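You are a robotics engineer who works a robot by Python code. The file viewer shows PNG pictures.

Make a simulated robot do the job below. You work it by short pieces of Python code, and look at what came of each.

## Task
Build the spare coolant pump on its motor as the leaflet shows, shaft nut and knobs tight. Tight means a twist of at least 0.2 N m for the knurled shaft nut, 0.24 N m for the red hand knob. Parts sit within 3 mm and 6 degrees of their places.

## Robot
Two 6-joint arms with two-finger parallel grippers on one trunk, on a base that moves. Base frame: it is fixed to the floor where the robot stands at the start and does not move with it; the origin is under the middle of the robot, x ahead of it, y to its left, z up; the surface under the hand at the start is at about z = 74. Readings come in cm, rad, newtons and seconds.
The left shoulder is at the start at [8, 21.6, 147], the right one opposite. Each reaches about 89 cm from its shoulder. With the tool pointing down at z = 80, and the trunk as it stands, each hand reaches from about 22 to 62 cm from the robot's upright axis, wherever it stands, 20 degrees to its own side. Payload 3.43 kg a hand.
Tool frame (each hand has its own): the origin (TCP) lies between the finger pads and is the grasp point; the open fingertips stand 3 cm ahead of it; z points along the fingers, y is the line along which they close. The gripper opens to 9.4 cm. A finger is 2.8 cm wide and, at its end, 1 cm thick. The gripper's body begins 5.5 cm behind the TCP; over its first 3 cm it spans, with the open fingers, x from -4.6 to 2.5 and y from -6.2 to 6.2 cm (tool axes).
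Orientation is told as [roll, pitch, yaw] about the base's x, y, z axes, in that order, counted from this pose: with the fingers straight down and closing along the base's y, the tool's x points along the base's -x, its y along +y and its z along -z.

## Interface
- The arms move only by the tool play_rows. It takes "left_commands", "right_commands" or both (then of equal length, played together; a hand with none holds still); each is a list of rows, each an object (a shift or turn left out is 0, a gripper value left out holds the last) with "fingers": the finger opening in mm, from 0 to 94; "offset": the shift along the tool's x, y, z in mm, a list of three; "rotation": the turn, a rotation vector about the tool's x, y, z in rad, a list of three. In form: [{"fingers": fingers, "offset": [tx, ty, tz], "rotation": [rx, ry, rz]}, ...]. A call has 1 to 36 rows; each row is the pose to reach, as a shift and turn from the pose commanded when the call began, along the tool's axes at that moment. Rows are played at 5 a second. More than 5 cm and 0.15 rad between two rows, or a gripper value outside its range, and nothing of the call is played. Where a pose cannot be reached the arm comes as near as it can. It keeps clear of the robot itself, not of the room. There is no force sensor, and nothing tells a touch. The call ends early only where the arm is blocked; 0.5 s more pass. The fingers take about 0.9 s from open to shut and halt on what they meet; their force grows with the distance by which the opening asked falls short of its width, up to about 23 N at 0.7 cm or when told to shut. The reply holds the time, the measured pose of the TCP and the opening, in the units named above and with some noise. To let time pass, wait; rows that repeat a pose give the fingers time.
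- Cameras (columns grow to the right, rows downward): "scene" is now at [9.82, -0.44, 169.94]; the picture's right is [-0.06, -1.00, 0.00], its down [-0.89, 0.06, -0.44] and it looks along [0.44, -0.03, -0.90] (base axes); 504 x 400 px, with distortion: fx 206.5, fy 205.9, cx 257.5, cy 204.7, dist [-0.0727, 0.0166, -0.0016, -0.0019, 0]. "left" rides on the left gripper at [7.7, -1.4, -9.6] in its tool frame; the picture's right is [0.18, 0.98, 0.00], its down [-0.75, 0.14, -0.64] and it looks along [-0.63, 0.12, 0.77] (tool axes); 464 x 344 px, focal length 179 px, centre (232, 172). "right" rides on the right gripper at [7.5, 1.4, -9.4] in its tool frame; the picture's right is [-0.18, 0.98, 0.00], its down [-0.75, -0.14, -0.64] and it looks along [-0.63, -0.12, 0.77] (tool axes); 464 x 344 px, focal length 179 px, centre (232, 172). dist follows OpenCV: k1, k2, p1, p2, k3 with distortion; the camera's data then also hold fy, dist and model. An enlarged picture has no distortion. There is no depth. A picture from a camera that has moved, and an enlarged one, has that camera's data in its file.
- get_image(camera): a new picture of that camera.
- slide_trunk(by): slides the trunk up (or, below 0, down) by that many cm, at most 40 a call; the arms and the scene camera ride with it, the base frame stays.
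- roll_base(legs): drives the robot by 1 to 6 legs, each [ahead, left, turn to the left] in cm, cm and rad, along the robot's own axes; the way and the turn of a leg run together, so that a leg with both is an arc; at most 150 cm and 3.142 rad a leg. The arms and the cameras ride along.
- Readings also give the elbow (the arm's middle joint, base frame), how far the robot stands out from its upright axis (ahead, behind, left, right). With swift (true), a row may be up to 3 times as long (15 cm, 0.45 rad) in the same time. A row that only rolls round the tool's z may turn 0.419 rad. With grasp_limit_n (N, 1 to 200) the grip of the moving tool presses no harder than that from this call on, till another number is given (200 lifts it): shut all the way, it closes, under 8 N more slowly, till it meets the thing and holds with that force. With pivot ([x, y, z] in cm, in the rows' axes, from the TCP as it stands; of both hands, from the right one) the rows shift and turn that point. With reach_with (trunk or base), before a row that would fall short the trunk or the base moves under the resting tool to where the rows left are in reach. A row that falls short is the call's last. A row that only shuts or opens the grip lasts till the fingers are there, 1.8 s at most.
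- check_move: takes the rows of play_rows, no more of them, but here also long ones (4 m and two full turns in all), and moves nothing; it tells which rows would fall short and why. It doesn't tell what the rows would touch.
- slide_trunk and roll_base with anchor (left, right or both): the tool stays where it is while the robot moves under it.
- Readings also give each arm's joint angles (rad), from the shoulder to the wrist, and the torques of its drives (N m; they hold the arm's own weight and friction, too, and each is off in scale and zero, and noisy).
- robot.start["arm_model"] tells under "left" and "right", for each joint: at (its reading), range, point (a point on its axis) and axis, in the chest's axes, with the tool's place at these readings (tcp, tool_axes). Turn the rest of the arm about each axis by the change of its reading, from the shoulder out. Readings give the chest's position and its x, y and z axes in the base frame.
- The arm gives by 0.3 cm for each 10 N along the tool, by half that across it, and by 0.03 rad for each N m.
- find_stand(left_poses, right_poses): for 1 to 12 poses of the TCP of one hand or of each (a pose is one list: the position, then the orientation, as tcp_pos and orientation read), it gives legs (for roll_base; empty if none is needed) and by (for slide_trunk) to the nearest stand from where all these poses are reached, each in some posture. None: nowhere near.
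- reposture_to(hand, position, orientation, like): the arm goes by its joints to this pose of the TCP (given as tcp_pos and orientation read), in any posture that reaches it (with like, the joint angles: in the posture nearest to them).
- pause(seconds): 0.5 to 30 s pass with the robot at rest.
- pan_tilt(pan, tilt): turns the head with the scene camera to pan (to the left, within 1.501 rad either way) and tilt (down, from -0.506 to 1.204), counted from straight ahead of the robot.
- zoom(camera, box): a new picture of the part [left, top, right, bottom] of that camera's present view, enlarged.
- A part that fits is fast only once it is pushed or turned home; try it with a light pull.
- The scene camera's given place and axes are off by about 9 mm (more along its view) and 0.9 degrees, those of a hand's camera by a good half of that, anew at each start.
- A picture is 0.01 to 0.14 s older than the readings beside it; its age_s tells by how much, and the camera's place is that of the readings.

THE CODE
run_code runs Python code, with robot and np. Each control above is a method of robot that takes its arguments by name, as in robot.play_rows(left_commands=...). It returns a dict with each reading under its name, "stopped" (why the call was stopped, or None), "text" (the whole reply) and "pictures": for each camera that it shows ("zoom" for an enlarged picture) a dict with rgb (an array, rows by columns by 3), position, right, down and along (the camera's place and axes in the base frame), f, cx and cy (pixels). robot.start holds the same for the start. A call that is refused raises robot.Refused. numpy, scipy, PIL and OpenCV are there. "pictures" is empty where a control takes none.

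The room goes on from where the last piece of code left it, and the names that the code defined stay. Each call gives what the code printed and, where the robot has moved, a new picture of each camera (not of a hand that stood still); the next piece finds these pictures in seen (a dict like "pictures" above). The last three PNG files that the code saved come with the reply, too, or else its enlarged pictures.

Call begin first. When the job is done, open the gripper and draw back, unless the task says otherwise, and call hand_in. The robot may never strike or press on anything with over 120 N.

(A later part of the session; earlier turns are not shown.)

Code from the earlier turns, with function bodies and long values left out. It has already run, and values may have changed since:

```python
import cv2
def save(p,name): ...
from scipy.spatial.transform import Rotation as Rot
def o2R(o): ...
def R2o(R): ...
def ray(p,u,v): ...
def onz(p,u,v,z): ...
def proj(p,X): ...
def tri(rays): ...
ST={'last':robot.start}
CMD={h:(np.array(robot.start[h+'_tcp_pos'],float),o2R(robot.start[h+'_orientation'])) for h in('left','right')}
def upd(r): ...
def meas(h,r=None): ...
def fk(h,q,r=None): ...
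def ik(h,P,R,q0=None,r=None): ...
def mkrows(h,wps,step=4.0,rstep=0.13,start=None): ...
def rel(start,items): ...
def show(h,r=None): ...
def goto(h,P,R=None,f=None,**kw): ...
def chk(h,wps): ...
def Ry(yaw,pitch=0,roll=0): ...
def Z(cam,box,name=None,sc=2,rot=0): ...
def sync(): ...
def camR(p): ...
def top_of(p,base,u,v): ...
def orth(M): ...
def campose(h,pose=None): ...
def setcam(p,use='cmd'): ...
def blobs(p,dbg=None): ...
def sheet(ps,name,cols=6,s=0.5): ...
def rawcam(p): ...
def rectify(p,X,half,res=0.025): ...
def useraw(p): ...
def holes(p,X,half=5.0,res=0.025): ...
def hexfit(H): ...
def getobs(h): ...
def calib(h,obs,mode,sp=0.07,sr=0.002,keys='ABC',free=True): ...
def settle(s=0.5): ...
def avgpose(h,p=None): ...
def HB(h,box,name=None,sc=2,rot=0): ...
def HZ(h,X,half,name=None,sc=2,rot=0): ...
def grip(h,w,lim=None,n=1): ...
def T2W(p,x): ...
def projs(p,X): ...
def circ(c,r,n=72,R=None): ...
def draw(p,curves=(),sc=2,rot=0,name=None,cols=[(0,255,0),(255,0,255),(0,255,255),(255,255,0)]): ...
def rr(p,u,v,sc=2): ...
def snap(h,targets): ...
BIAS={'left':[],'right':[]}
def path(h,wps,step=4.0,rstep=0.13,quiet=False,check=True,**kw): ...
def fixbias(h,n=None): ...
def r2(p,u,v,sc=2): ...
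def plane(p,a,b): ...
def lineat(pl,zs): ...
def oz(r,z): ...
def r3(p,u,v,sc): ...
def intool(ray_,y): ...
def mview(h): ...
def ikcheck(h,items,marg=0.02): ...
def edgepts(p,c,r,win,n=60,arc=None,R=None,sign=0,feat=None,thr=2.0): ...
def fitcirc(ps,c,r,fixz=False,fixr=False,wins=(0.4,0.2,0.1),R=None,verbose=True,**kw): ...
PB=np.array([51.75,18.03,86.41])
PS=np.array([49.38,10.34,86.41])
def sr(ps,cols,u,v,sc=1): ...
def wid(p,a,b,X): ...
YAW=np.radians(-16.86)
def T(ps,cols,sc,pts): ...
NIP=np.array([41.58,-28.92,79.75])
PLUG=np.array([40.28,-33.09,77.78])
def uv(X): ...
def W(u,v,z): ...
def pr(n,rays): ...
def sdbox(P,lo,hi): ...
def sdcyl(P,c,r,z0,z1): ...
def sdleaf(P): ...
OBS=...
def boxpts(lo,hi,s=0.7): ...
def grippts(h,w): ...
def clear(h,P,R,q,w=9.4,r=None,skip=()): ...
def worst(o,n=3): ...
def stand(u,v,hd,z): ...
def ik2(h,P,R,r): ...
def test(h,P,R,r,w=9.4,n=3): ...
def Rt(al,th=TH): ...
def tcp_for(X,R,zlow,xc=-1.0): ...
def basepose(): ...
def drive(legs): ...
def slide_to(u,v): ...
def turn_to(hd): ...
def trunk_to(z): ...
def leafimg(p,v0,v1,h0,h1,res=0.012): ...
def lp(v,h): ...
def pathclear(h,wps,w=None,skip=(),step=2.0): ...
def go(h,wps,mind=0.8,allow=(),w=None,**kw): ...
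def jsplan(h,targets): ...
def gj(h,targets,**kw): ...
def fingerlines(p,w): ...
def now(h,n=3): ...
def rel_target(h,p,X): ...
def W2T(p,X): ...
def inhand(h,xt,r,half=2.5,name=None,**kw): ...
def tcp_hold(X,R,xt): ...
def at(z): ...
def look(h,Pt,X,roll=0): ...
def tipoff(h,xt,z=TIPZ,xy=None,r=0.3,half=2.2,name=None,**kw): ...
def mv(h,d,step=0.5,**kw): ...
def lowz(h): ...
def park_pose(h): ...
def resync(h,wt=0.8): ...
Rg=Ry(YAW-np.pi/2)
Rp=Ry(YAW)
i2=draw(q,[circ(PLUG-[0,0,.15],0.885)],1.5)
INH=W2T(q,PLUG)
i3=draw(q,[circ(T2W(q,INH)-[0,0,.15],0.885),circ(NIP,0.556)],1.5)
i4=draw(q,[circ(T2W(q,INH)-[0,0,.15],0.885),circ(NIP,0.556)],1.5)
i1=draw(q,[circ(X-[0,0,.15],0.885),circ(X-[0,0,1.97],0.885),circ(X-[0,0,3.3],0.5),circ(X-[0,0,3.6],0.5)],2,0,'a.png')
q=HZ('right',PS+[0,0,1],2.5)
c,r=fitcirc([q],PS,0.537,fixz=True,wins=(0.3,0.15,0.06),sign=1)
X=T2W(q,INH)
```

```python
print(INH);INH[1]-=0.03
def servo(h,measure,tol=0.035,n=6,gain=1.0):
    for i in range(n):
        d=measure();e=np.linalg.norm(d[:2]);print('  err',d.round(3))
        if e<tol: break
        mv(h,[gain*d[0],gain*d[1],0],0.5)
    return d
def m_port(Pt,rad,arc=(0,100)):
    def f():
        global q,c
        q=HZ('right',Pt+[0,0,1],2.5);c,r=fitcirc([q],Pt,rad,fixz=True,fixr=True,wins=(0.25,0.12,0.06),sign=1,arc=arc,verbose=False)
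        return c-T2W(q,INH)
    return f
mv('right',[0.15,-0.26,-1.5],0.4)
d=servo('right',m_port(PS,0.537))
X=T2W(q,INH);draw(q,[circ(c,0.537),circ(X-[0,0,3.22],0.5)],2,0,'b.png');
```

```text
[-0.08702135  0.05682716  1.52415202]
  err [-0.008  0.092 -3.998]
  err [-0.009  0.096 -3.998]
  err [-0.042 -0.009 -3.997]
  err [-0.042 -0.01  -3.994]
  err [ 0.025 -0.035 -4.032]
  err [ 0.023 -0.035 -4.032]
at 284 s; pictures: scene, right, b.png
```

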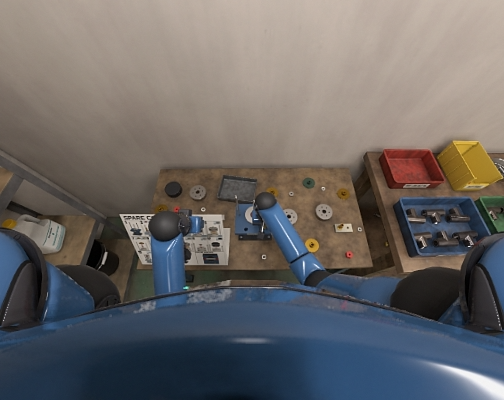

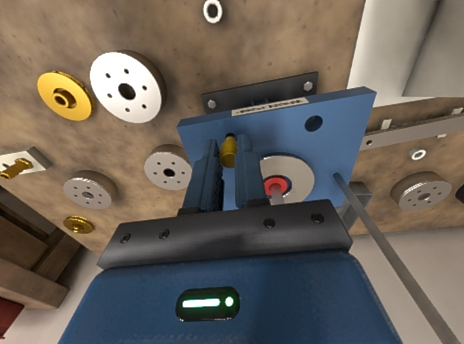

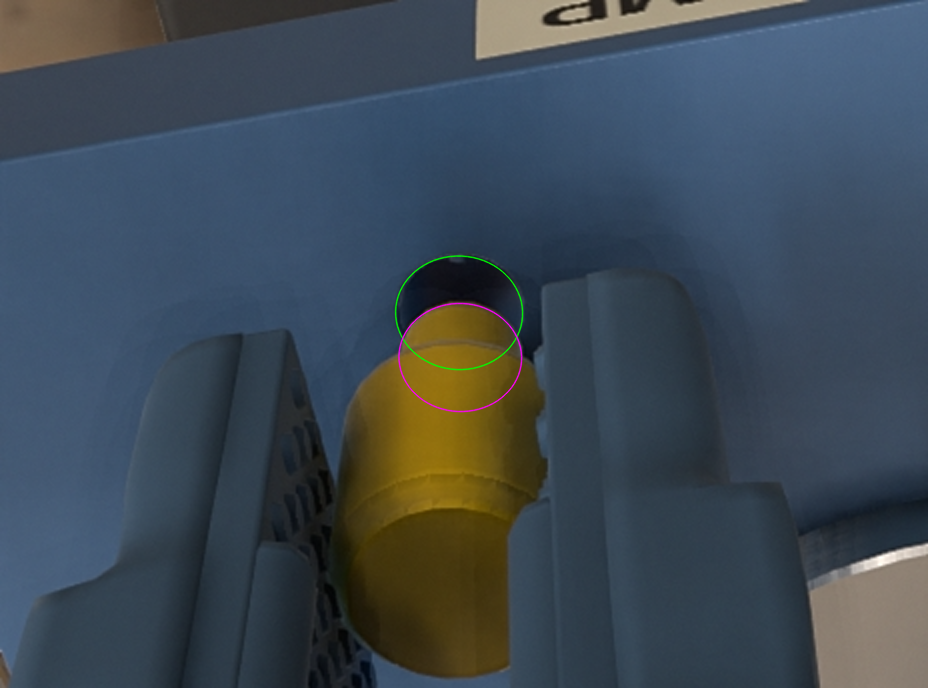

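```python
ims=[]
def plugview():
    global q
    q=HZ('right',PS+[0,0,1],2.2);X=T2W(q,INH);print('top z',X[2].round(3),'xy',(X-PS)[:2].round(3),ST['last']['right_joint torques'])
    ims.append(draw(q,[circ(PS,0.537),circ(X-[0,0,3.22],0.5),circ(X-[0,0,1.92],0.885),circ(X-[0,0,.15],0.885)],1.2))
mv('right',[0,0,-0.5],0.25);d=servo('right',m_port(PS,0.537,(0,50)),0.05,3);plugview()
mv('right',[0,0,-0.6],0.12);plugview()
sheet(ims,'a.png',2,1)
```

```text
err [ 0.05   0.086 -3.507]
  err [ 0.027 -0.024 -3.531]
top z 89.941 xy [ 0.113 -0.054] [-0.18, 11.16, -0.88, 6.71, -0.02, 0.09, -0.14]
top z 89.395 xy [ 0.118 -0.05 ] [0.27, 9.55, -0.89, 5.39, -0.38, 0.32, -0.14]
at 288 s; pictures: scene, right, a.png
```

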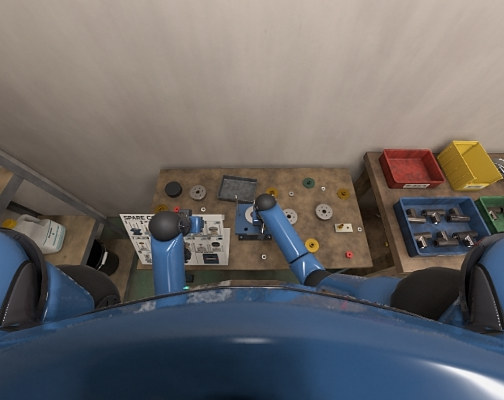

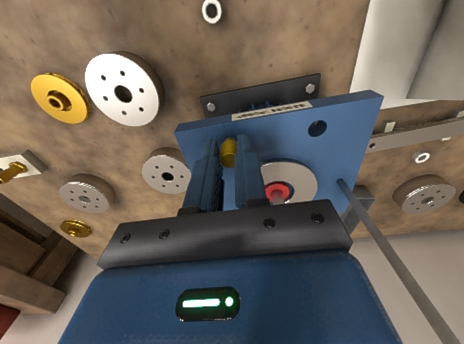

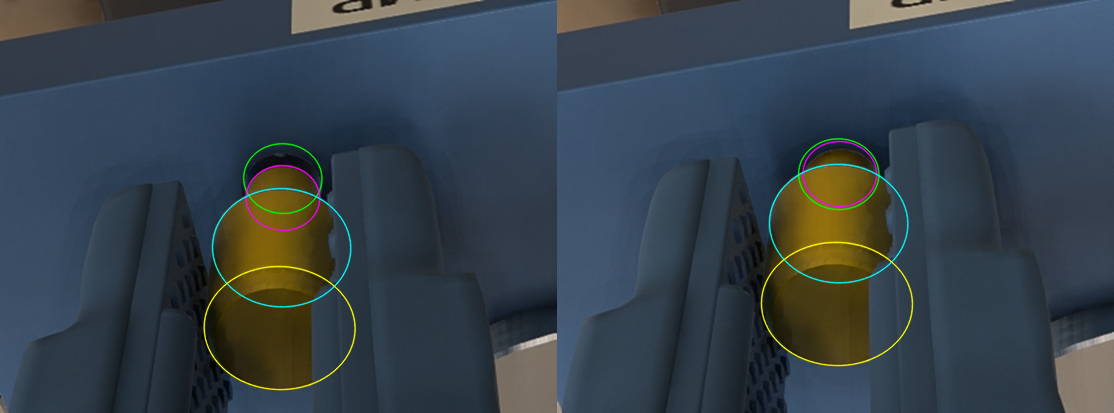

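```python
def wrench(h,tau0,r=None):
    r=r or ST['last'];q_=np.array(r[h+'_joint angles']);P,R,_=fk(h,q_);J=[]
    for i in(0,1,3,4,5,6):
        q2=q_.copy();q2[i]+=1e-4;P2,R2,_=fk(h,q2);J.append((P2-P)/1e-4/100)
    dt=(np.array(r[h+'_joint torques'])-tau0)[[0,1,3,4,5,6]];wgt=np.array([.25,.35,.25,.08,.08,.03])
    F=np.linalg.lstsq(np.array(J)/wgt[:,None],dt/wgt,rcond=None)[0]
    return F.round(1)   # force the hand exerts on the world
def tq(h): return np.array(ST['last'][h+'_joint torques'])
tau0=np.array([-0.18, 11.16, -0.88, 6.71, -0.02, 0.09, -0.14]);print(wrench('right',tau0))
ims=[]
mv('right',[0,0,-0.3],0.1);plugview();print(wrench('right',tau0))
sheet(ims,'a.png',2,1.5)
```

```text
[ 1.3 -1.4 -5.3]
top z 89.077 xy [0.124 0.014] [-0.27, 9.81, -0.91, 5.29, -0.05, 0.33, -0.14]
[ 1.1  0.2 -5.3]
at 290 s; pictures: scene, right, a.png
```

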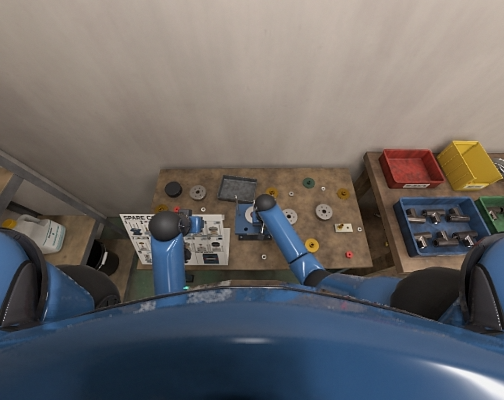

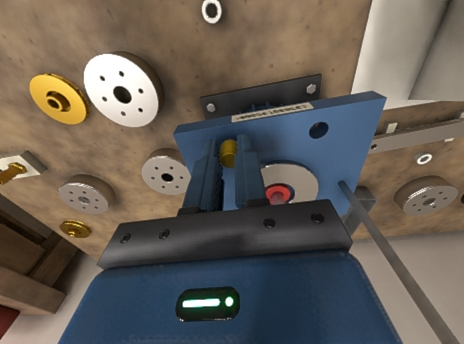

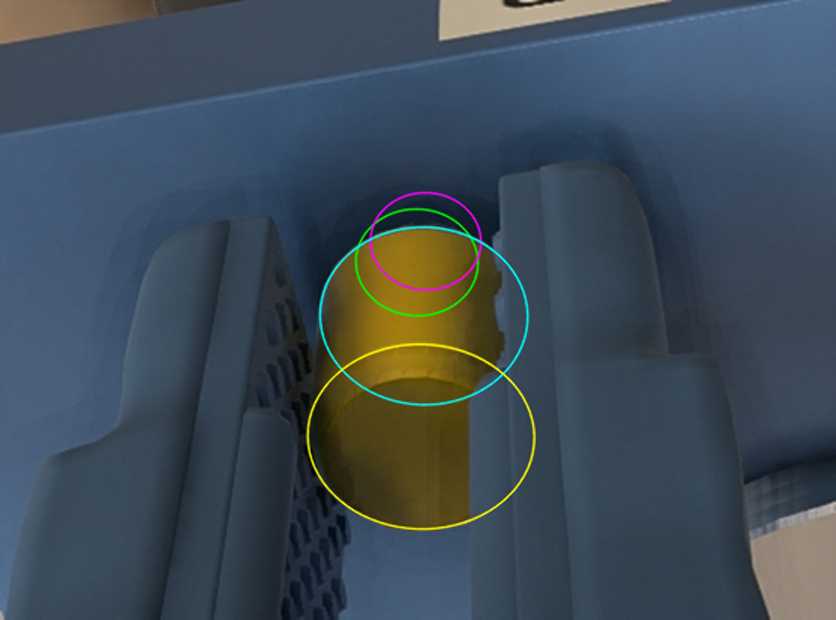

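```python
ims=[]
for i in range(7):
    mv('right',[0,0,-0.2],0.1);F=wrench('right',tau0);plugview();print(F,CMD['right'][0][2].round(2),ST['last']['right_tcp_pos'])
    if F[2]<-17: break
sheet(ims[-4:],'a.png',2,1)
```

```text
top z 89.049 xy [0.138 0.016] [-0.02, 10.09, -0.86, 5.04, -0.14, 0.82, -0.15]
[ 3.5  0.1 -8. ] 90.4 [49.35, 10.37, 90.74]
top z 88.892 xy [ 0.091 -0.046] [-0.04, 9.34, -0.88, 4.36, -0.13, 0.93, -0.14]
[  4.    0.3 -10.6] 90.2 [49.32, 10.26, 90.5]
top z 88.754 xy [ 0.081 -0.001] [-0.07, 8.58, -0.84, 3.63, -0.09, 1.03, -0.13]
[  4.4   0.5 -13.3] 90.0 [49.33, 10.42, 90.42]
top z 88.424 xy [ 0.117 -0.003] [-0.01, 9.56, -0.85, 4.42, -0.13, 0.96, -0.13]
[  4.2   0.3 -10.5] 89.8 [49.36, 10.33, 90.02]
top z 88.362 xy [ 0.124 -0.025] [-1.22, 8.24, -0.84, 3.64, 0.6, 0.98, -0.15]
[  3.6   3.6 -13.4] 89.6 [49.35, 10.35, 89.99]
!! off 0.61 0.004 None
time: 295.7
left_tcp_pos: [49.82, 35.79, 110.8]
left_orientation: [0.007, -0.404, -0.318]
left_gripper_width: 3.83
left_joint angles: [0.002, -0.367, 0.0, 2.525, -0.005, -1.756, -0.003]
left_joint torques: [0.66, 1.56, -0.75, 6.1, -0.08, 0.47, 0.01]
left_elbow: [15.32, 47.27, 115.23]
right_tcp_pos: [49.35, 10.35, 89.98]
right_orientation: [-0.003, 0.003, -0.293]
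right_gripper_width: 1.67
right_joint angles: [-0.504, 0.11, 0.0, 1.443, -0.002, -1.559, 0.482]
right_joint torques: [-0.71, 6.84, -0.89, 3.12, 0.37, 0.86, -0.13]
right_elbow: [18.35, 4.65, 114.7]
right joints allow a turn about the tool's z of: [2.443, -3.491]
trunk travel left (down, up): [-83.5, 0.5]
robot x, y, heading: [9.95, 25.88, -0.317]
stands out: [47.5, 38.9, 34.9, 37.5]
chest position: [9.82, 26.03, 150.33]
chest axes: [[0.9504, -0.311, 0.0015], [0.311, 0.9504, 0.0002], [-0.0015, 0.0003, 1.0]]
head pan, tilt: [-0.002,
top z 88.289 xy [ 0.123 -0.024] [-0.72, 7.24, -0.82, 2.84, 0.34, 0.93, -0.15]
[  3.6   2.3 -15.7] 89.4 [49.35, 10.35, 89.98]
!! off 0.9 0.006 None
time: 296.7
left_tcp_pos: [49.73, 35.78, 110.89]
left_orientation: [0.007, -0.404, -0.318]
left_gripper_width: 3.83
left_joint angles: [0.002, -0.367, 0.0, 2.525, -0.005, -1.756, -0.003]
left_joint torques: [0.58, 1.47, -0.63, 5.97, -0.07, 0.54, 0.01]
left_elbow: [15.32, 47.27, 115.23]
right_tcp_pos: [49.29, 10.4, 90.06]
right_orientation: [-0.003, 0.005, -0.293]
right_gripper_width: 1.67
right_joint angles: [-0.503, 0.113, 0.0, 1.438, 0.0, -1.559, 0.48]
right_joint torques: [-0.19, 7.08, -0.92, 1.6, 0.11, 1.53, -0.14]
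right_elbow: [18.26, 4.64, 114.75]
right joints allow a turn about the tool's z of: [2.443, -3.491]
trunk travel left (down, up): [-83.5, 0.5]
robot x, y, heading: [9.95, 25.88, -0.317]
stands out: [47.5, 38.9, 34.9, 37.5]
chest position: [9.71, 26.12, 150.42]
chest axes: [[0.9504, -0.3111, 0.0022], [0.3111, 0.9504, 0.0003], [-0.0022, 0.0005, 1.0]]
head pan, tilt: [-0.002,
top z 88.199 xy [ 0.063 -0.006] [-0.17, 7.01, -0.87, 2.0, 0.04, 1.49, -0.14]
[  6.5   1.5 -20.4] 89.2 [49.29, 10.4, 90.06]
at 297 s; pictures: scene, right, a.png
```

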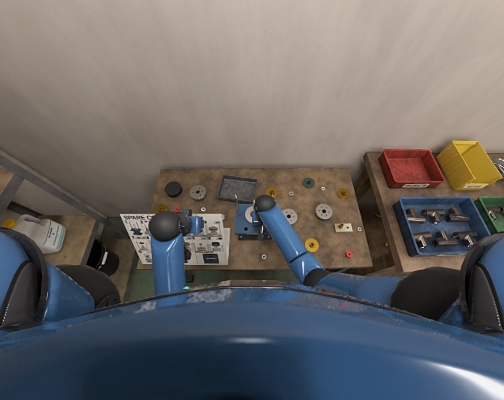

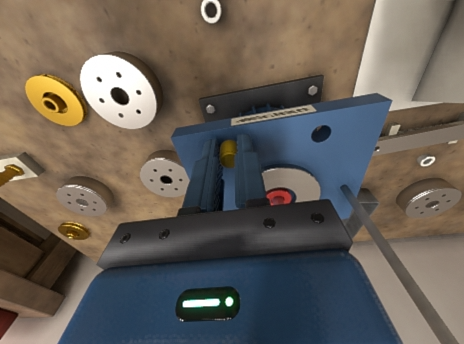

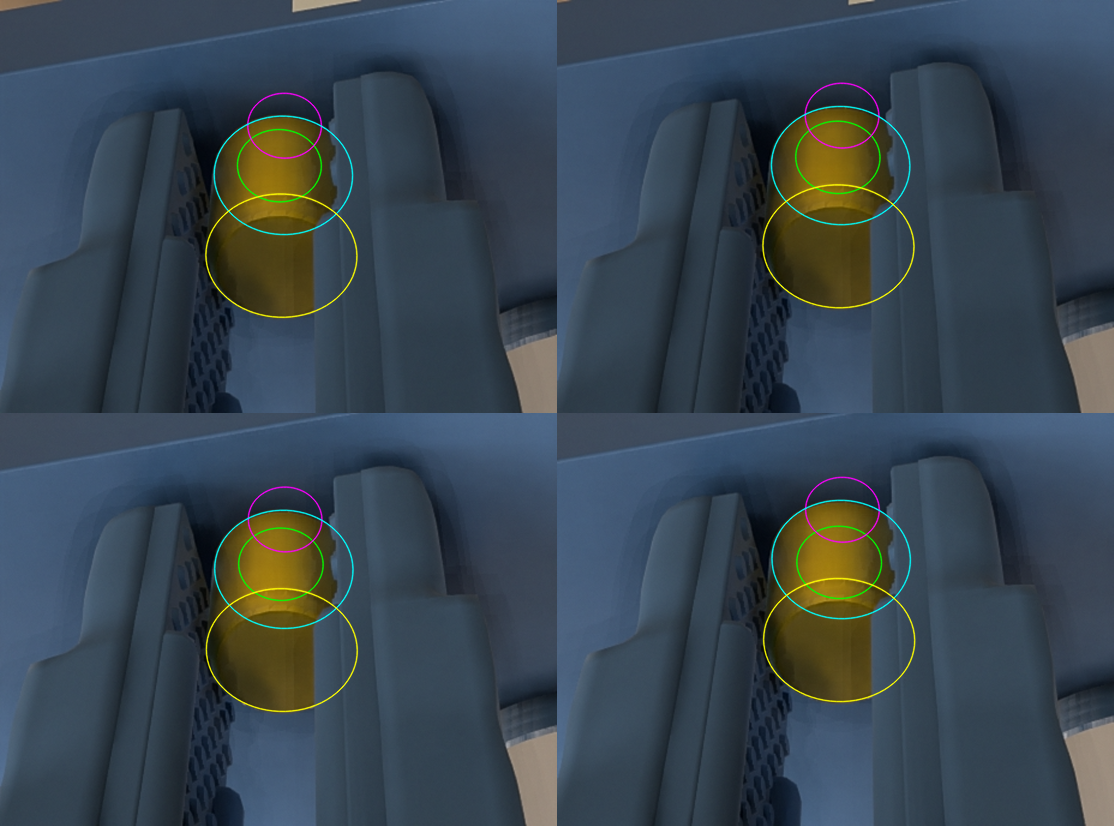

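```python
def rd(h,tau0): print('cmd z',CMD[h][0][2].round(2),ST['last'][h+'_tcp_pos'],wrench(h,tau0))
mv('right',[0,0,0.7],0.15);rd('right',tau0)
mv('right',[0,0,0.2],0.1);rd('right',tau0)
mv('right',[0,0,0.1],0.1);rd('right',tau0)
mv('right',[0,0,-0.75],0.15);rd('right',tau0)
mv('right',[0,0,0.45],0.15);rd('right',tau0)
grip('right',34);mv('right',[0,0,5],1.0)
q=HZ('right',PS+[0,0,1],2.5);draw(q,[circ(PS+[0,0,1.82],0.885),circ(PS+[0,0,0.05],0.885)],1.5,0,'a.png');
```

```text
cmd z 89.9 [49.3, 10.39, 90.06] [ 3.3 -0.1 -6.4]
cmd z 90.1 [49.3, 10.39, 90.06] [ 2.8 -1.  -0.9]
cmd z 90.2 [49.3, 10.38, 90.07] [ 2.9 -1.3  1.2]
!! off 0.68 0.005 None
time: 302.0
left_tcp_pos: [49.88, 35.87, 110.9]
left_orientation: [0.006, -0.403, -0.318]
left_gripper_width: 3.83
left_joint angles: [0.002, -0.368, 0.0, 2.525, -0.005, -1.756, -0.003]
left_joint torques: [0.57, 1.32, -0.65, 5.97, -0.05, 0.51, 0.01]
left_elbow: [14.91, 47.15, 115.11]
right_tcp_pos: [49.28, 10.39, 90.07]
right_orientation: [0.002, 0.004, -0.292]
right_gripper_width: 1.67
right_joint angles: [-0.501, 0.108, 0.0, 1.443, 0.003, -1.557, 0.478]
right_joint torques: [0.33, 7.57, -0.89, 2.92, -0.27, 0.93, -0.13]
right_elbow: [18.05, 4.33, 114.77]
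right joints allow a turn about the tool's z of: [2.443, -3.491]
trunk travel left (down, up): [-83.5, 0.5]
robot x, y, heading: [9.95, 25.87, -0.317]
stands out: [47.5, 38.9, 34.9, 37.5]
chest position: [9.79, 26.06, 150.31]
chest axes: [[0.9504, -0.3111, 0.0016], [0.3111, 0.9504, -0.0002], [-0.0015, 0.0007, 1.0]]
head pan, tilt: [-0.
cmd z 89.45 [49.28, 10.38, 90.07] [  4.3  -0.6 -14.8]
cmd z 89.9 [49.29, 10.38, 90.07] [ 2.4 -1.8 -5.3]
right width 3.38 None
at 307 s; pictures: scene, right, a.png
```

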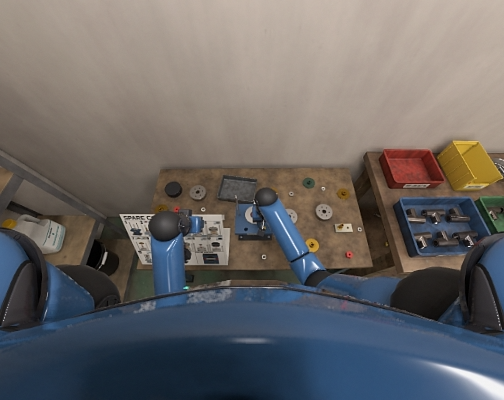

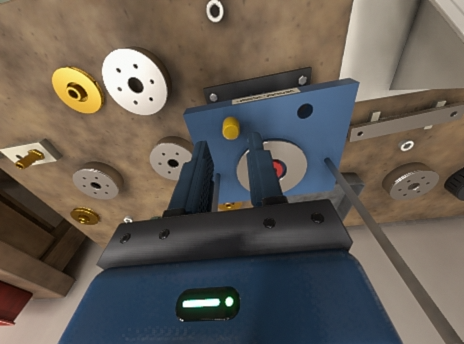

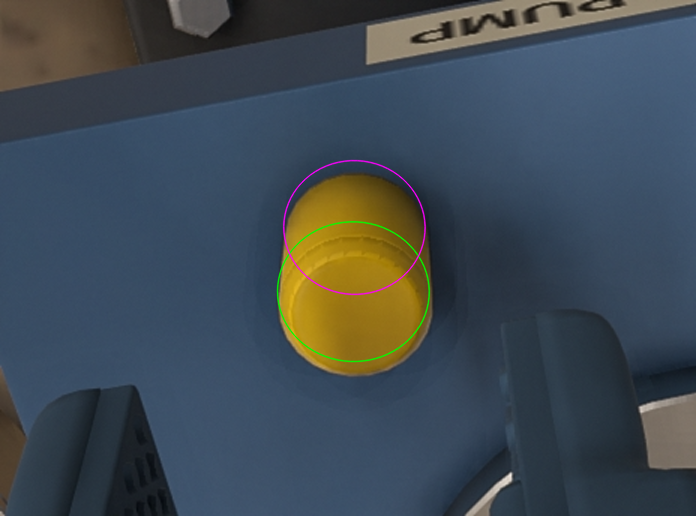

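```python
OBS['plug']=lambda P:sdcyl(P,uv(PS),0.9,86,88.5)
OBS['parts']=lambda P:sdbox(P,(30,-28,70),(80,18,77.2))
Pv=W(39,13,90);Rv=look('right',Pv,PS+[0,0,1],0.0)
gj('right',[(W(38,18,97),Rp),(Pv,Rv)],mind=2);settle()
q=HZ('right',PS+[0,0,1],2.5);draw(q,[circ(PS+[0,0,1.82],0.885),circ(PS+[0,0,0.0],0.885)],2,2,'a.png');print(np.array(BIAS['right'][-2:]).round(3))
```

```text
clear [('rodR:hand', 2.85), ('plate:finger', 3.31), ('plug:finger', 3.65)]
right t 311.1 pos [41.02, 1.04, 90.08] ori [0.0, -0.677, 0.837] w 3.38 q [0.173, -0.283, 0.0, 1.702, 0.681, -1.3, -1.475] tq [-0.13, 3.8, -0.84, 6.48, 0.79, 0.29, -0.15] stop None
[[-0.127 -0.104 -0.1    0.006  0.005  0.002]
 [-0.074 -0.09   0.08  -0.001  0.    -0.001]]
at 312 s; pictures: scene, right, a.png
```

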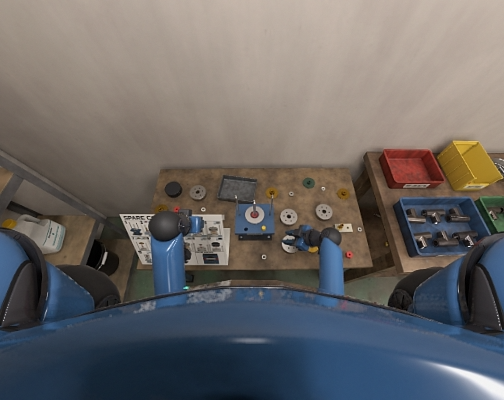

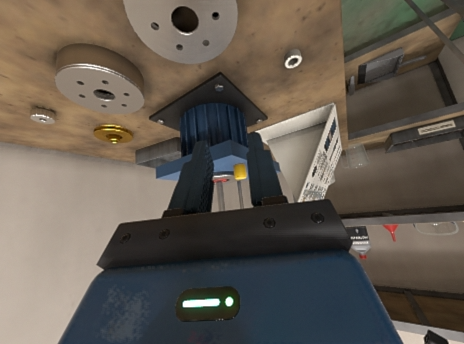

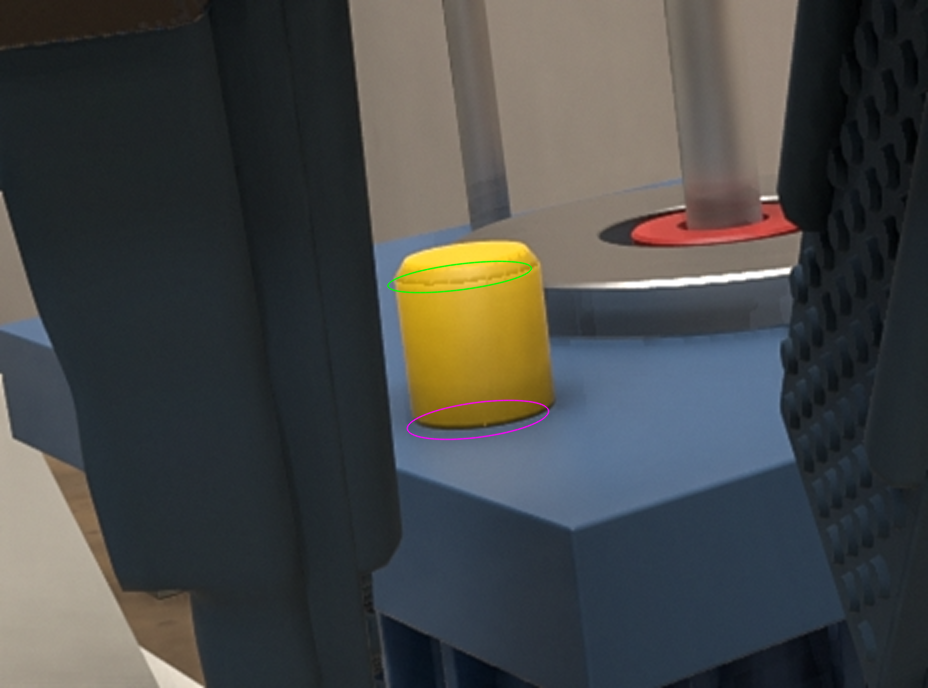

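```python
draw(q,[circ(PS+[0,0,0.0],0.885),circ(at(87.2),4.51,144),circ(at(86.41),4.51,144),circ(at(87.2),1.42)],2.5,2,'a.png');
```

```text
at 312 s; pictures: a.png
```

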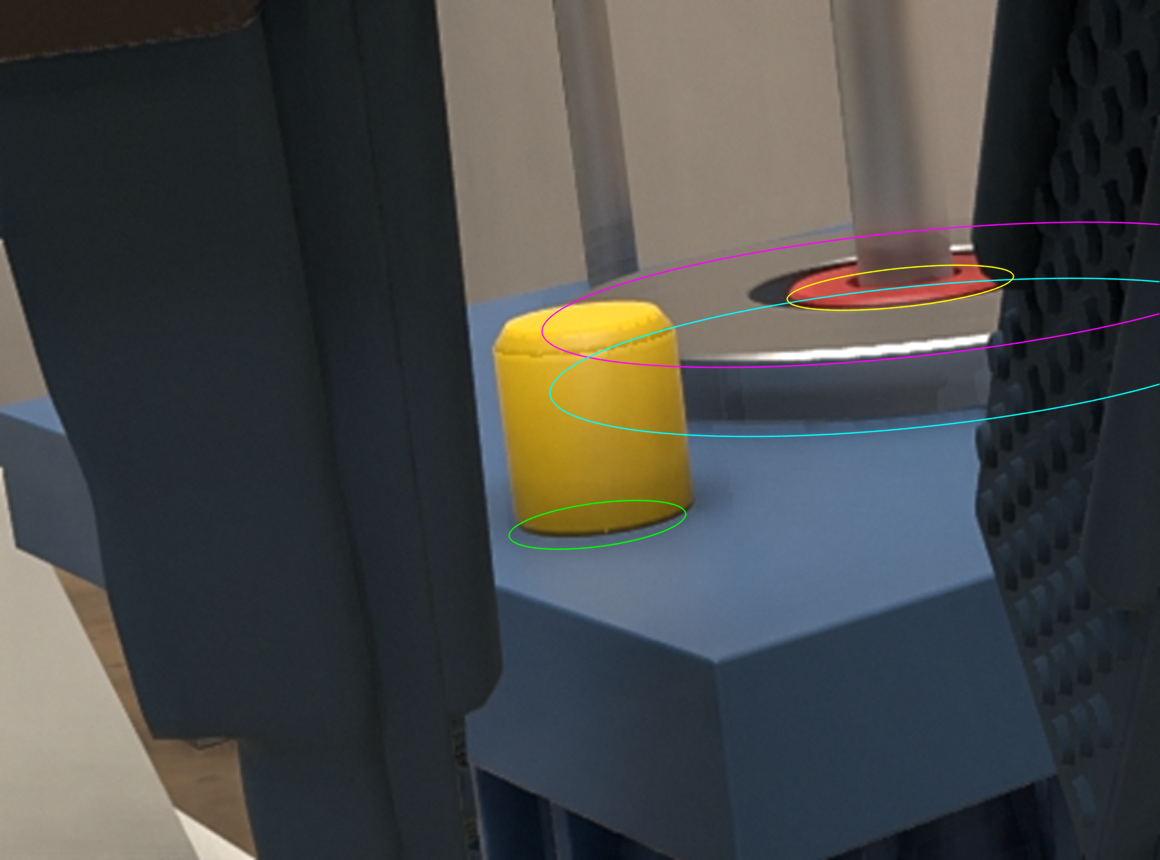

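```python
del OBS['nipple0']
gj('right',[(W(39,8,97),Ry(YAW+0.3,-0.2))],mind=2)
trunk_to(143.0)
gj('right',[(W(43,-6,96),Ry(YAW-0.9,-0.1)),(np.r_[NIP[:2],89],Rg)],mind=2)
go('right',[(np.r_[NIP[:2],84.5],Rg)],step=1.5);settle()
q=HZ('right',NIP,3.5);c,r=fitcirc([q],NIP,0.556,fixz=True,wins=(0.3,0.12,0.06),sign=1)
draw(q,[circ(c,r)]+fingerlines(q,3.4),2,0,'a.png');print(np.array(BIAS['right'][-3:]).round(3))
```

```text
clear [('plate:finger', 4.31), ('plug:finger', 8.91), ('parts:finger', 9.77)]
right t 314.4 pos [39.69, -3.63, 96.97] ori [-0.001, -0.196, 0.007] w 3.38 q [-0.056, -0.276, 0.0, 2.046, 0.049, -1.58, -0.264] tq [0.2, 3.85, -0.98, 6.59, 0.12, 0.31, -0.17] stop None
chest [10.1, 26.04, 142.98] [-76.1, 7.9] None
clear [('parts:finger', 8.8), ('plate:finger', 9.26), ('plate:hand', 11.68)]
right t 320.6 pos [41.69, -28.82, 88.9] ori [-0.005, 0.001, -1.867] w 3.38 q [0.485, 0.244, 0.0, 1.464, -0.002, -1.712, 1.065] tq [-0.67, 13.7, -0.88, 6.49, -0.02, 0.04, -0.18] stop None
clear [('parts:finger', 4.3), ('table:finger', 7.5), ('rbench:hand', 12.28)]
right t 321.5 pos [41.63, -28.85, 84.49] ori [-0.005, 0.001, -1.865] w 3.38 q [0.487, 0.248, 0.0, 1.321, -0.003, -1.573, 1.061] tq [-0.17, 13.29, -0.81, 6.8, -0.01, 0.18, -0.13] stop None
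c [ 41.603 -28.975  79.75 ] r 0.562 n 60 mad 0.001 inl 1.0
[[ 0.046  0.025 -0.03  -0.001  0.004  0.001]
 [ 0.11   0.1   -0.1    0.002  0.004 -0.002]
 [ 0.05   0.07  -0.01   0.002  0.004  0.   ]]
at 322 s; pictures: scene, right, left, a.png
```

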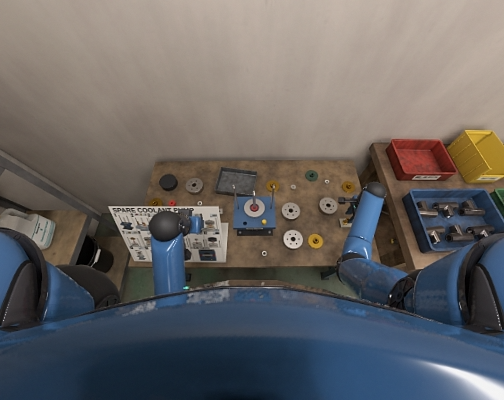

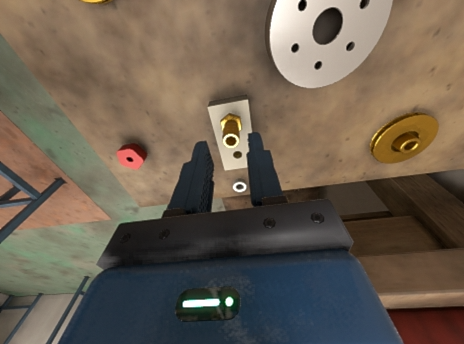

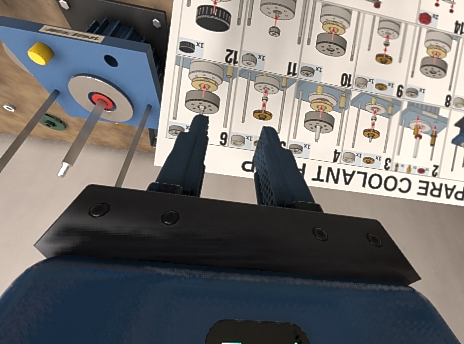

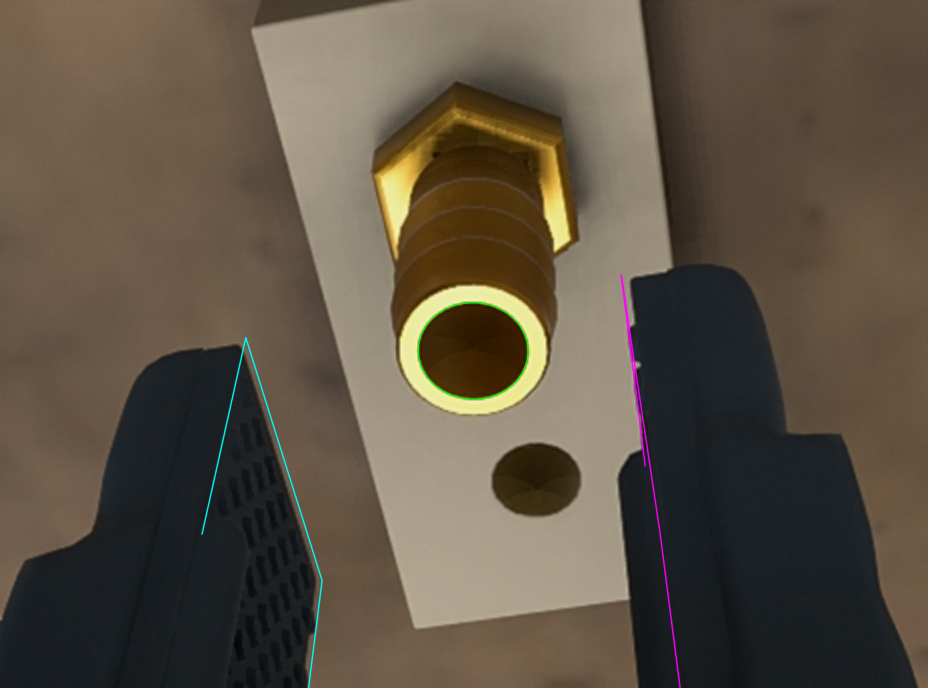

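```python
Xc=rel_target('right',q,c);print(Xc)
go('right',[(np.r_[Xc[:2],80.1],Rg)],step=0.8,allow=('parts:finger',));settle()
q=HZ('right',NIP,2.5);c,r=fitcirc([q],NIP,0.56,fixz=True,wins=(0.25,0.12,0.06),sign=1);print('in tool',W2T(q,c));i1=draw(q,[circ(c,r)],1.2)
grip('right',0,lim=23);settle()
q=HZ('right',NIP,2.5);c,r=fitcirc([q],c,0.56,fixz=True,wins=(0.2,0.12,0.06),sign=1);INH=W2T(q,c);print('in tool',INH);i2=draw(q,[circ(c,r)],1.2)
mv('right',[0,0,0.8],0.2);mv('right',[0,0,3],0.4)
q=HZ('right',NIP+[0,0,1],3.2);X=T2W(q,INH);i3=draw(q,[circ(X,0.56),circ(X-[0,0,5.2],0.8)],1.2)
z=Z('scene',[193,243,228,270]);i4=cv2.resize(z['rgb'],(557,413))
sheet([i1,i2,i3,i4],'a.png',2,1);show('right')
```

```text
[ 41.62037758 -29.04853471  79.73764852]
clear [('parts:finger', -0.1), ('table:finger', 3.1), ('parts:hand', 8.45)]
right t 323.6 pos [41.54, -29.02, 80.03] ori [-0.005, 0.001, -1.865] w 3.38 q [0.49, 0.284, 0.0, 1.129, -0.003, -1.417, 1.059] tq [-0.54, 13.88, -0.8, 6.54, -0.05, 0.19, -0.08] stop None
c [ 41.495 -28.878  79.75 ] r 0.567 n 60 mad 0.001 inl 1.0
in tool [ 0.14657232 -0.09072297  0.30431595]
right width 1.46 None
c [ 41.492 -28.809  79.75 ] r 0.669 n 44 mad 0.016 inl 0.93
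in tool [ 0.19179125 -0.13199321  0.37050593]
right t 329.6 pos [41.67, -28.86, 83.98] ori [-0.005, 0.0, -1.865] w 1.46 q [0.49, 0.257, 0.0, 1.293, -0.003, -1.553, 1.058] tq [-0.22, 14.38, -0.83, 6.71, -0.01, 0.12, -0.13] stop None
at 330 s; pictures: scene, right, a.png
```

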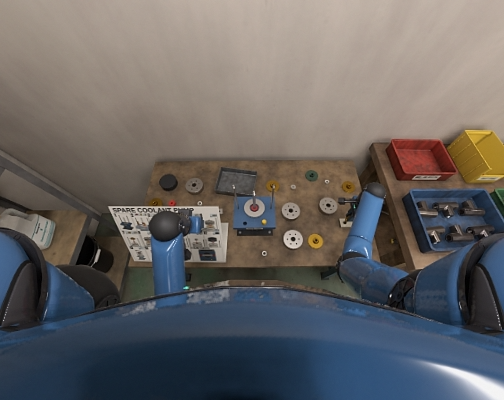

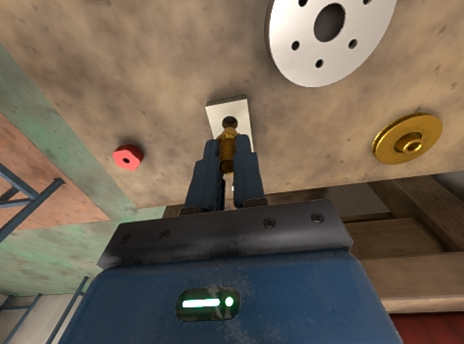

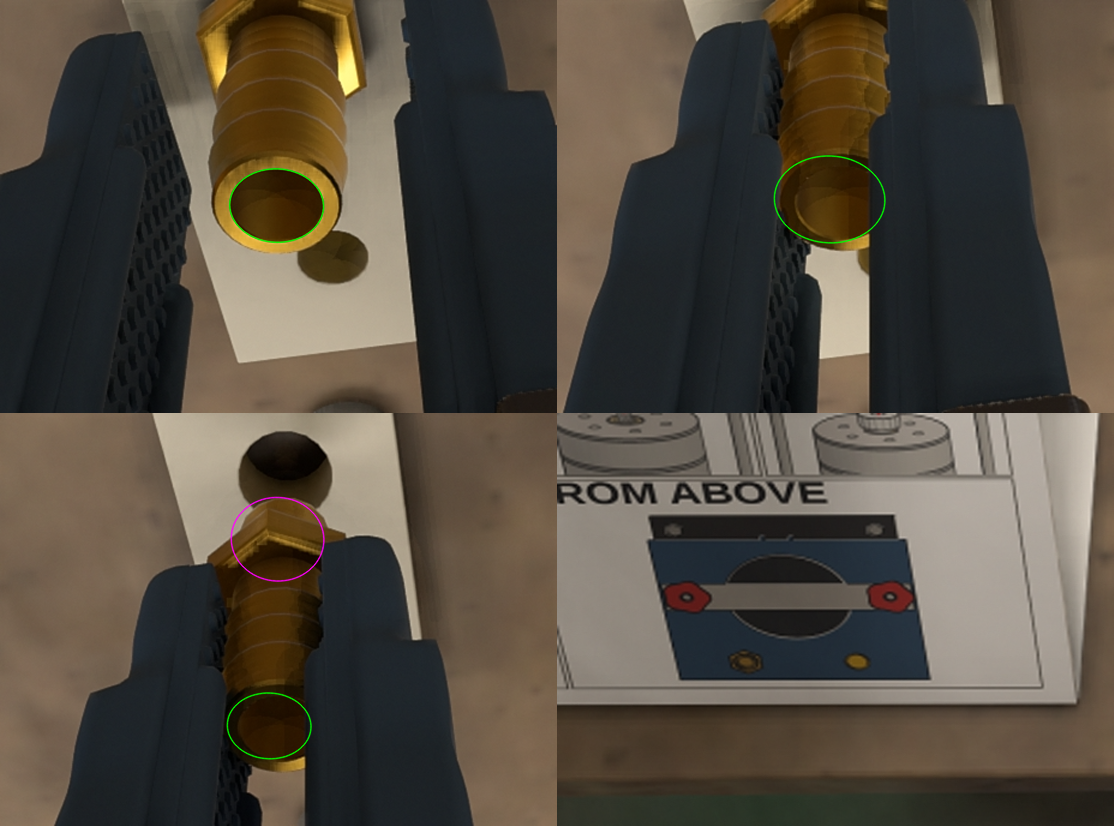

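```python
INH=np.array([0.147,0.0,0.33])
z=Z('scene',[200,253,216,265])
im=leafimg(z,43,52,0,6,0.012)
mv('right',[0,0,7],2)
trunk_to(150.37)
gj('right',[(W(39,8,101),Ry(YAW-0.3)),(W(40,26,100),Rp),(np.r_[PB[:2],98],Rp)],mind=1.5);settle()
q=HZ('right',CMD['right'][0]-[0,0,4],2.4);X=T2W(q,INH)
i2=draw(q,[circ(X,0.56),circ(X-[0,0,5.2],0.8),circ(X-[0,0,3.95],1.45,6,Rot.from_euler('z',YAW).as_matrix())],1.5)
p=HZ('right',lp(47,3.5),5)
ims=[im,i2]+([leafimg(p,43,52,0,6,0.012)] if p is not None else [])
sheet(ims,'a.png',2,1)
```

```text
chest [10.03, 25.91, 150.36] [-83.5, 0.5] None
clear [('rodL:hand', 2.06), ('leaflet:hand', 3.81), ('shaft:hand', 4.03)]
right t 336.9 pos [51.67, 18.2, 98.06] ori [-0.006, 0.0, -0.299] w 1.46 q [-0.672, 0.223, 0.0, 1.553, -0.003, -1.78, 0.653] tq [0.21, 13.25, -0.83, 7.05, 0.01, 0.1, -0.17] stop None
at 337 s; pictures: scene, right, left, a.png
```

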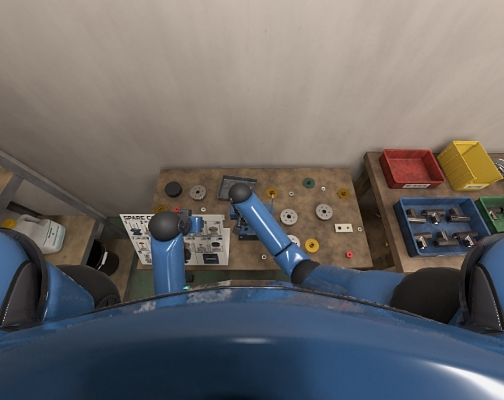

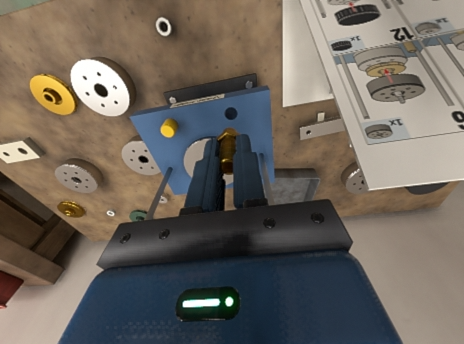

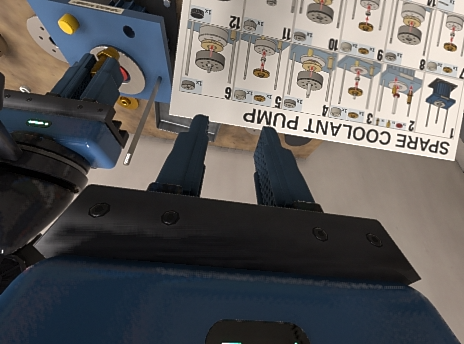

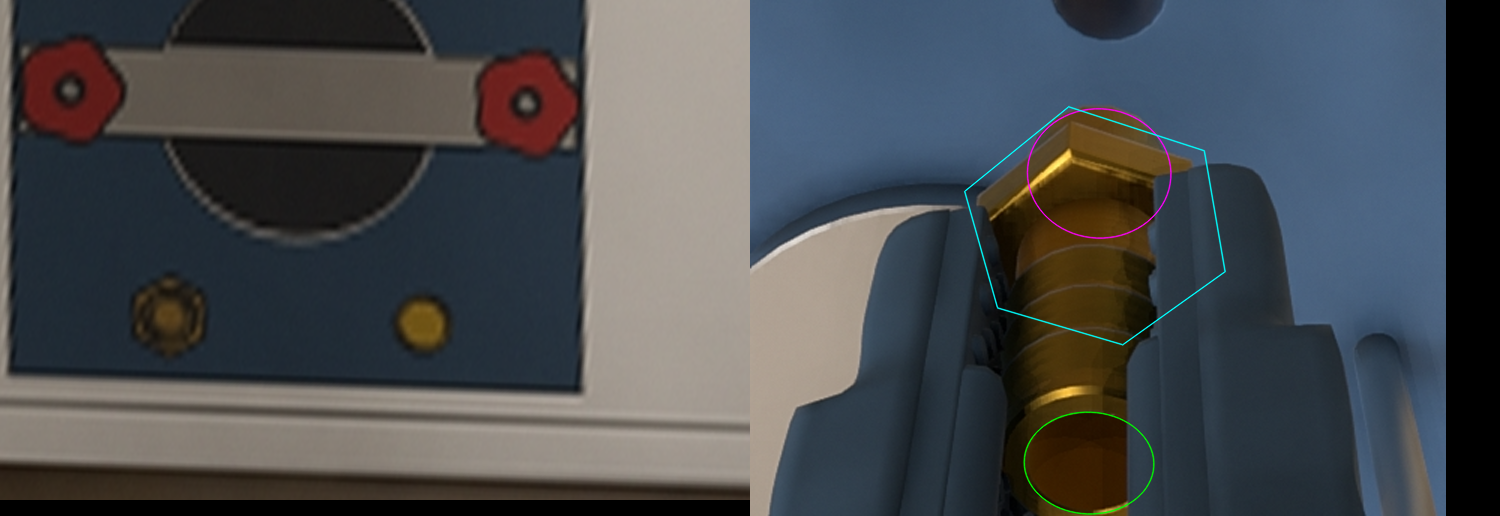

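```python
go('right',[(np.r_[PB[:2],94]-Rp@INH*[1,1,0],Rp)],step=1.0,mind=1.5);settle()
d=m_port(PB,0.833,(0,100))();print(d)
mv('right',[d[0],d[1],-1.3],0.4)
d=servo('right',m_port(PB,0.833,(0,60)),0.04,5)
X=T2W(q,INH);i1=draw(q,[circ(c,0.833),circ(X-[0,0,5.2],0.8)],1.5)
ql=HZ('left',PB+[0,0,1],2.5);i2=draw(ql,[],1.5,2)
sheet([i1,i2],'a.png',2,1);tau0=tq('right')
```

```text
clear [('rodL:hand', 1.92), ('shaft:hand', 2.32), ('leaflet:hand', 2.64)]
right t 338.9 pos [51.8, 18.04, 93.75] ori [-0.006, 0.002, -0.299] w 1.46 q [-0.668, 0.225, 0.0, 1.419, -0.003, -1.648, 0.651] tq [-0.23, 14.11, -0.76, 6.83, -0.01, 0.2, -0.15] stop None
[ 0.11037859 -0.0622548  -7.14914024]
  err [ 0.007  0.061 -5.907]
  err [-0.036 -0.042 -5.874]
  err [-0.028 -0.031 -5.874]
  err [ 0.053  0.013 -5.896]
  err [-0.051  0.053 -5.848]
at 346 s; pictures: scene, right, a.png
```

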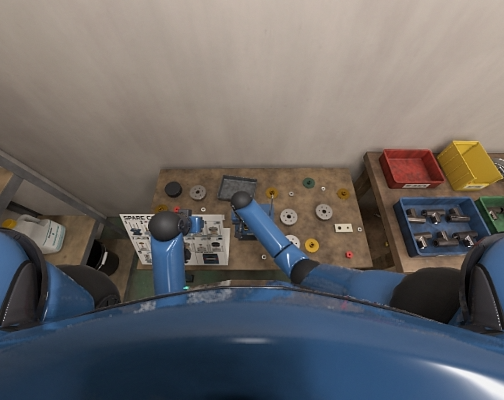

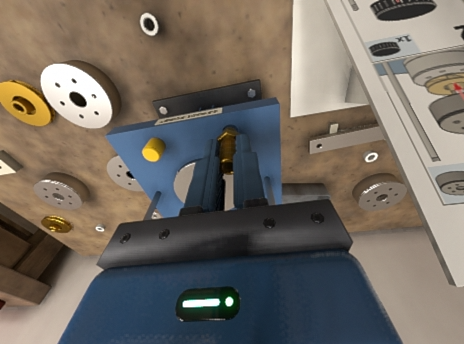

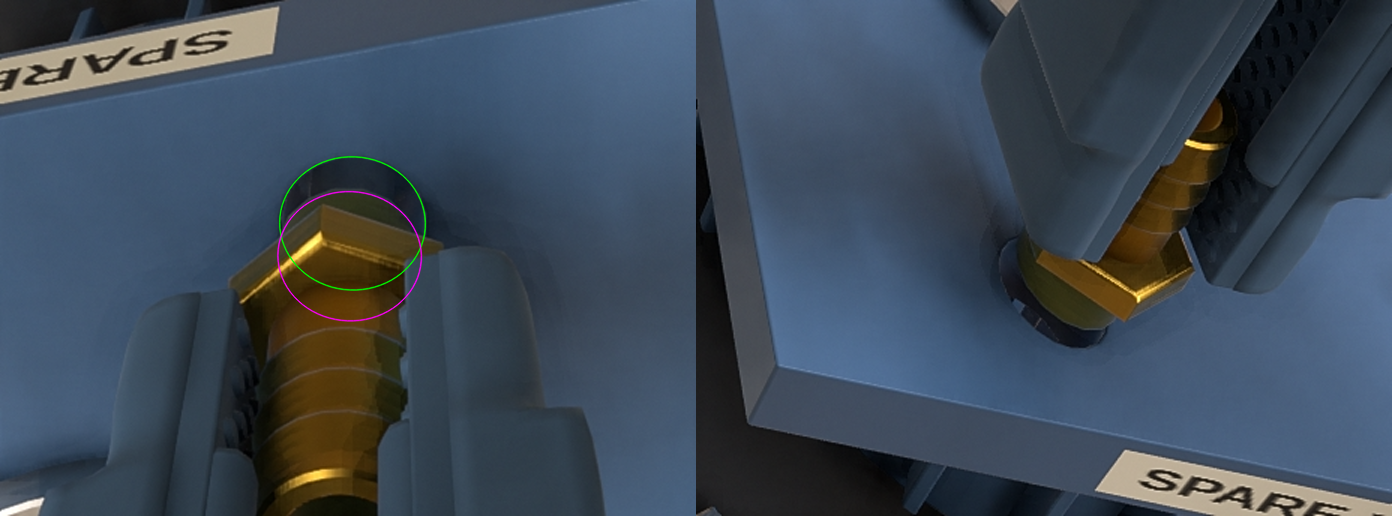

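```python
def path(h,wps,step=4.0,rstep=0.13,quiet=False,check=True,**kw):
    items=mkrows(h,wps,step,rstep)
    if check:
        ok,info=ikcheck(h,items)
        if not ok: raise RuntimeError('unreachable %s'%(info,))
    while items:
        ch,items=items[:36],items[36:]
        r=upd(robot.play_rows(**{h+'_commands':rel(CMD[h],ch)},**kw))
        CMD[h]=(ch[-1][1],ch[-1][2])
        p,R=meas(h)
        e=np.linalg.norm(p-CMD[h][0]);er=np.linalg.norm(Rot.from_matrix(R.T@CMD[h][1]).as_rotvec())
        BIAS[h].append(np.r_[p-CMD[h][0],Rot.from_matrix(R@CMD[h][1].T).as_rotvec()])
        bad=r['stopped'] or 'out of reach' in r['text'] or 'blocked' in r['text']
        if bad:
            print(r['text'][:1100]);CMD[h]=(p,R);BIAS[h]=[];show(h);raise RuntimeError('stopped')
        if e>0.6 or er>0.05: print('  (off by',round(e,2),round(er,3),')')
    if not quiet: show(h)
    return r
def press(h,tau0,dz=0.2,n=10,Fmax=17):
    for i in range(n):
        mv(h,[0,0,-dz],0.1);rd(h,tau0)
        if wrench(h,tau0)[2]<-Fmax: break
press('right',tau0,0.25,5,9)
q=HZ('right',PB+[0,0,1],2.5);X=T2W(q,INH);i1=draw(q,[circ(X,0.56)],1.5)
ql=HZ('left',PB+[0,0,1],2.5);i2=draw(ql,[],1.5,2)
sheet([i1,i2],'a.png',2,1)
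```

```text
cmd z 92.45 [52.01, 17.97, 92.38] [-0.1 -0.1  0. ]
cmd z 92.2 [51.92, 18.05, 92.11] [-0.3  0.8 -0.8]
cmd z 91.95 [51.98, 17.91, 91.78] [0.1 0.1 0.1]
cmd z 91.7 [51.85, 17.95, 91.67] [-0.4  0.2  0.4]
cmd z 91.45 [51.98, 18.02, 91.36] [-0.1  0.2  0.2]
at 353 s; pictures: scene, right, a.png
```

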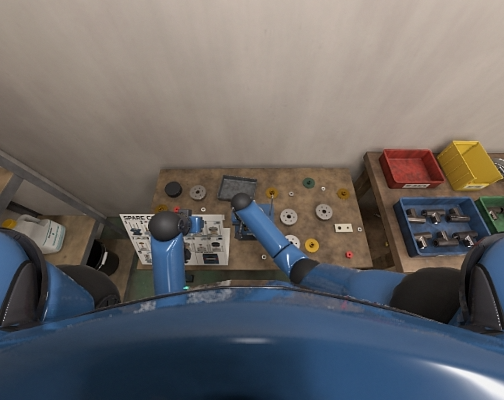

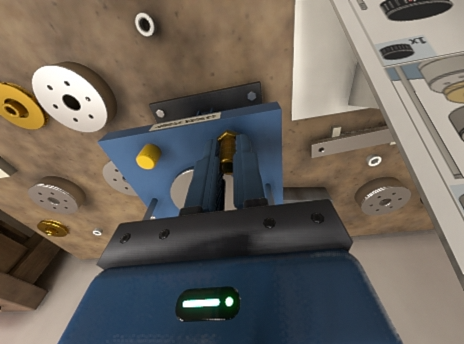

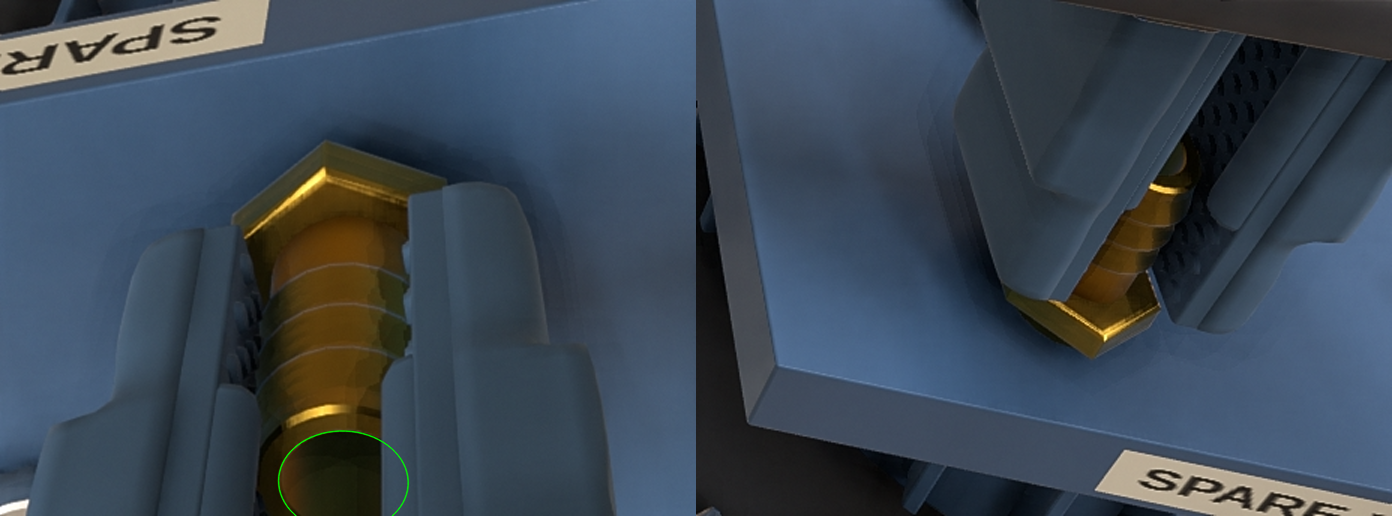

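```python
press('right',tau0,0.2,9,19)
q=HZ('right',PB+[0,0,1],2.5);X=T2W(q,INH);i1=draw(q,[circ(X,0.56)],1.5)
ql=HZ('left',PB+[0,0,1],2.5);i2=draw(ql,[],1.5,2)
sheet([i1,i2],'a.png',2,1)
```

```text
cmd z 91.25 [51.99, 18.06, 91.2] [-1.3  1.  -0.8]
cmd z 91.05 [52.04, 17.9, 91.02] [0.1 0.2 0.2]
cmd z 90.85 [51.81, 17.84, 90.8] [-0.4  2.  -2.5]
cmd z 90.65 [51.81, 17.84, 90.8] [-0.6  3.7 -6.5]
cmd z 90.45 [51.81, 17.84, 90.79] [  1.9   4.1 -11.2]
cmd z 90.25 [51.81, 17.84, 90.79] [  1.4   5.6 -15.8]
  (off by 0.77 0.006 )
cmd z 90.05 [51.82, 17.84, 90.79] [  3.7   5.5 -18.5]
  (off by 0.89 0.006 )
cmd z 89.85 [51.93, 17.99, 90.74] [  4.3   6.4 -21.8]
at 362 s; pictures: scene, right, a.png
```

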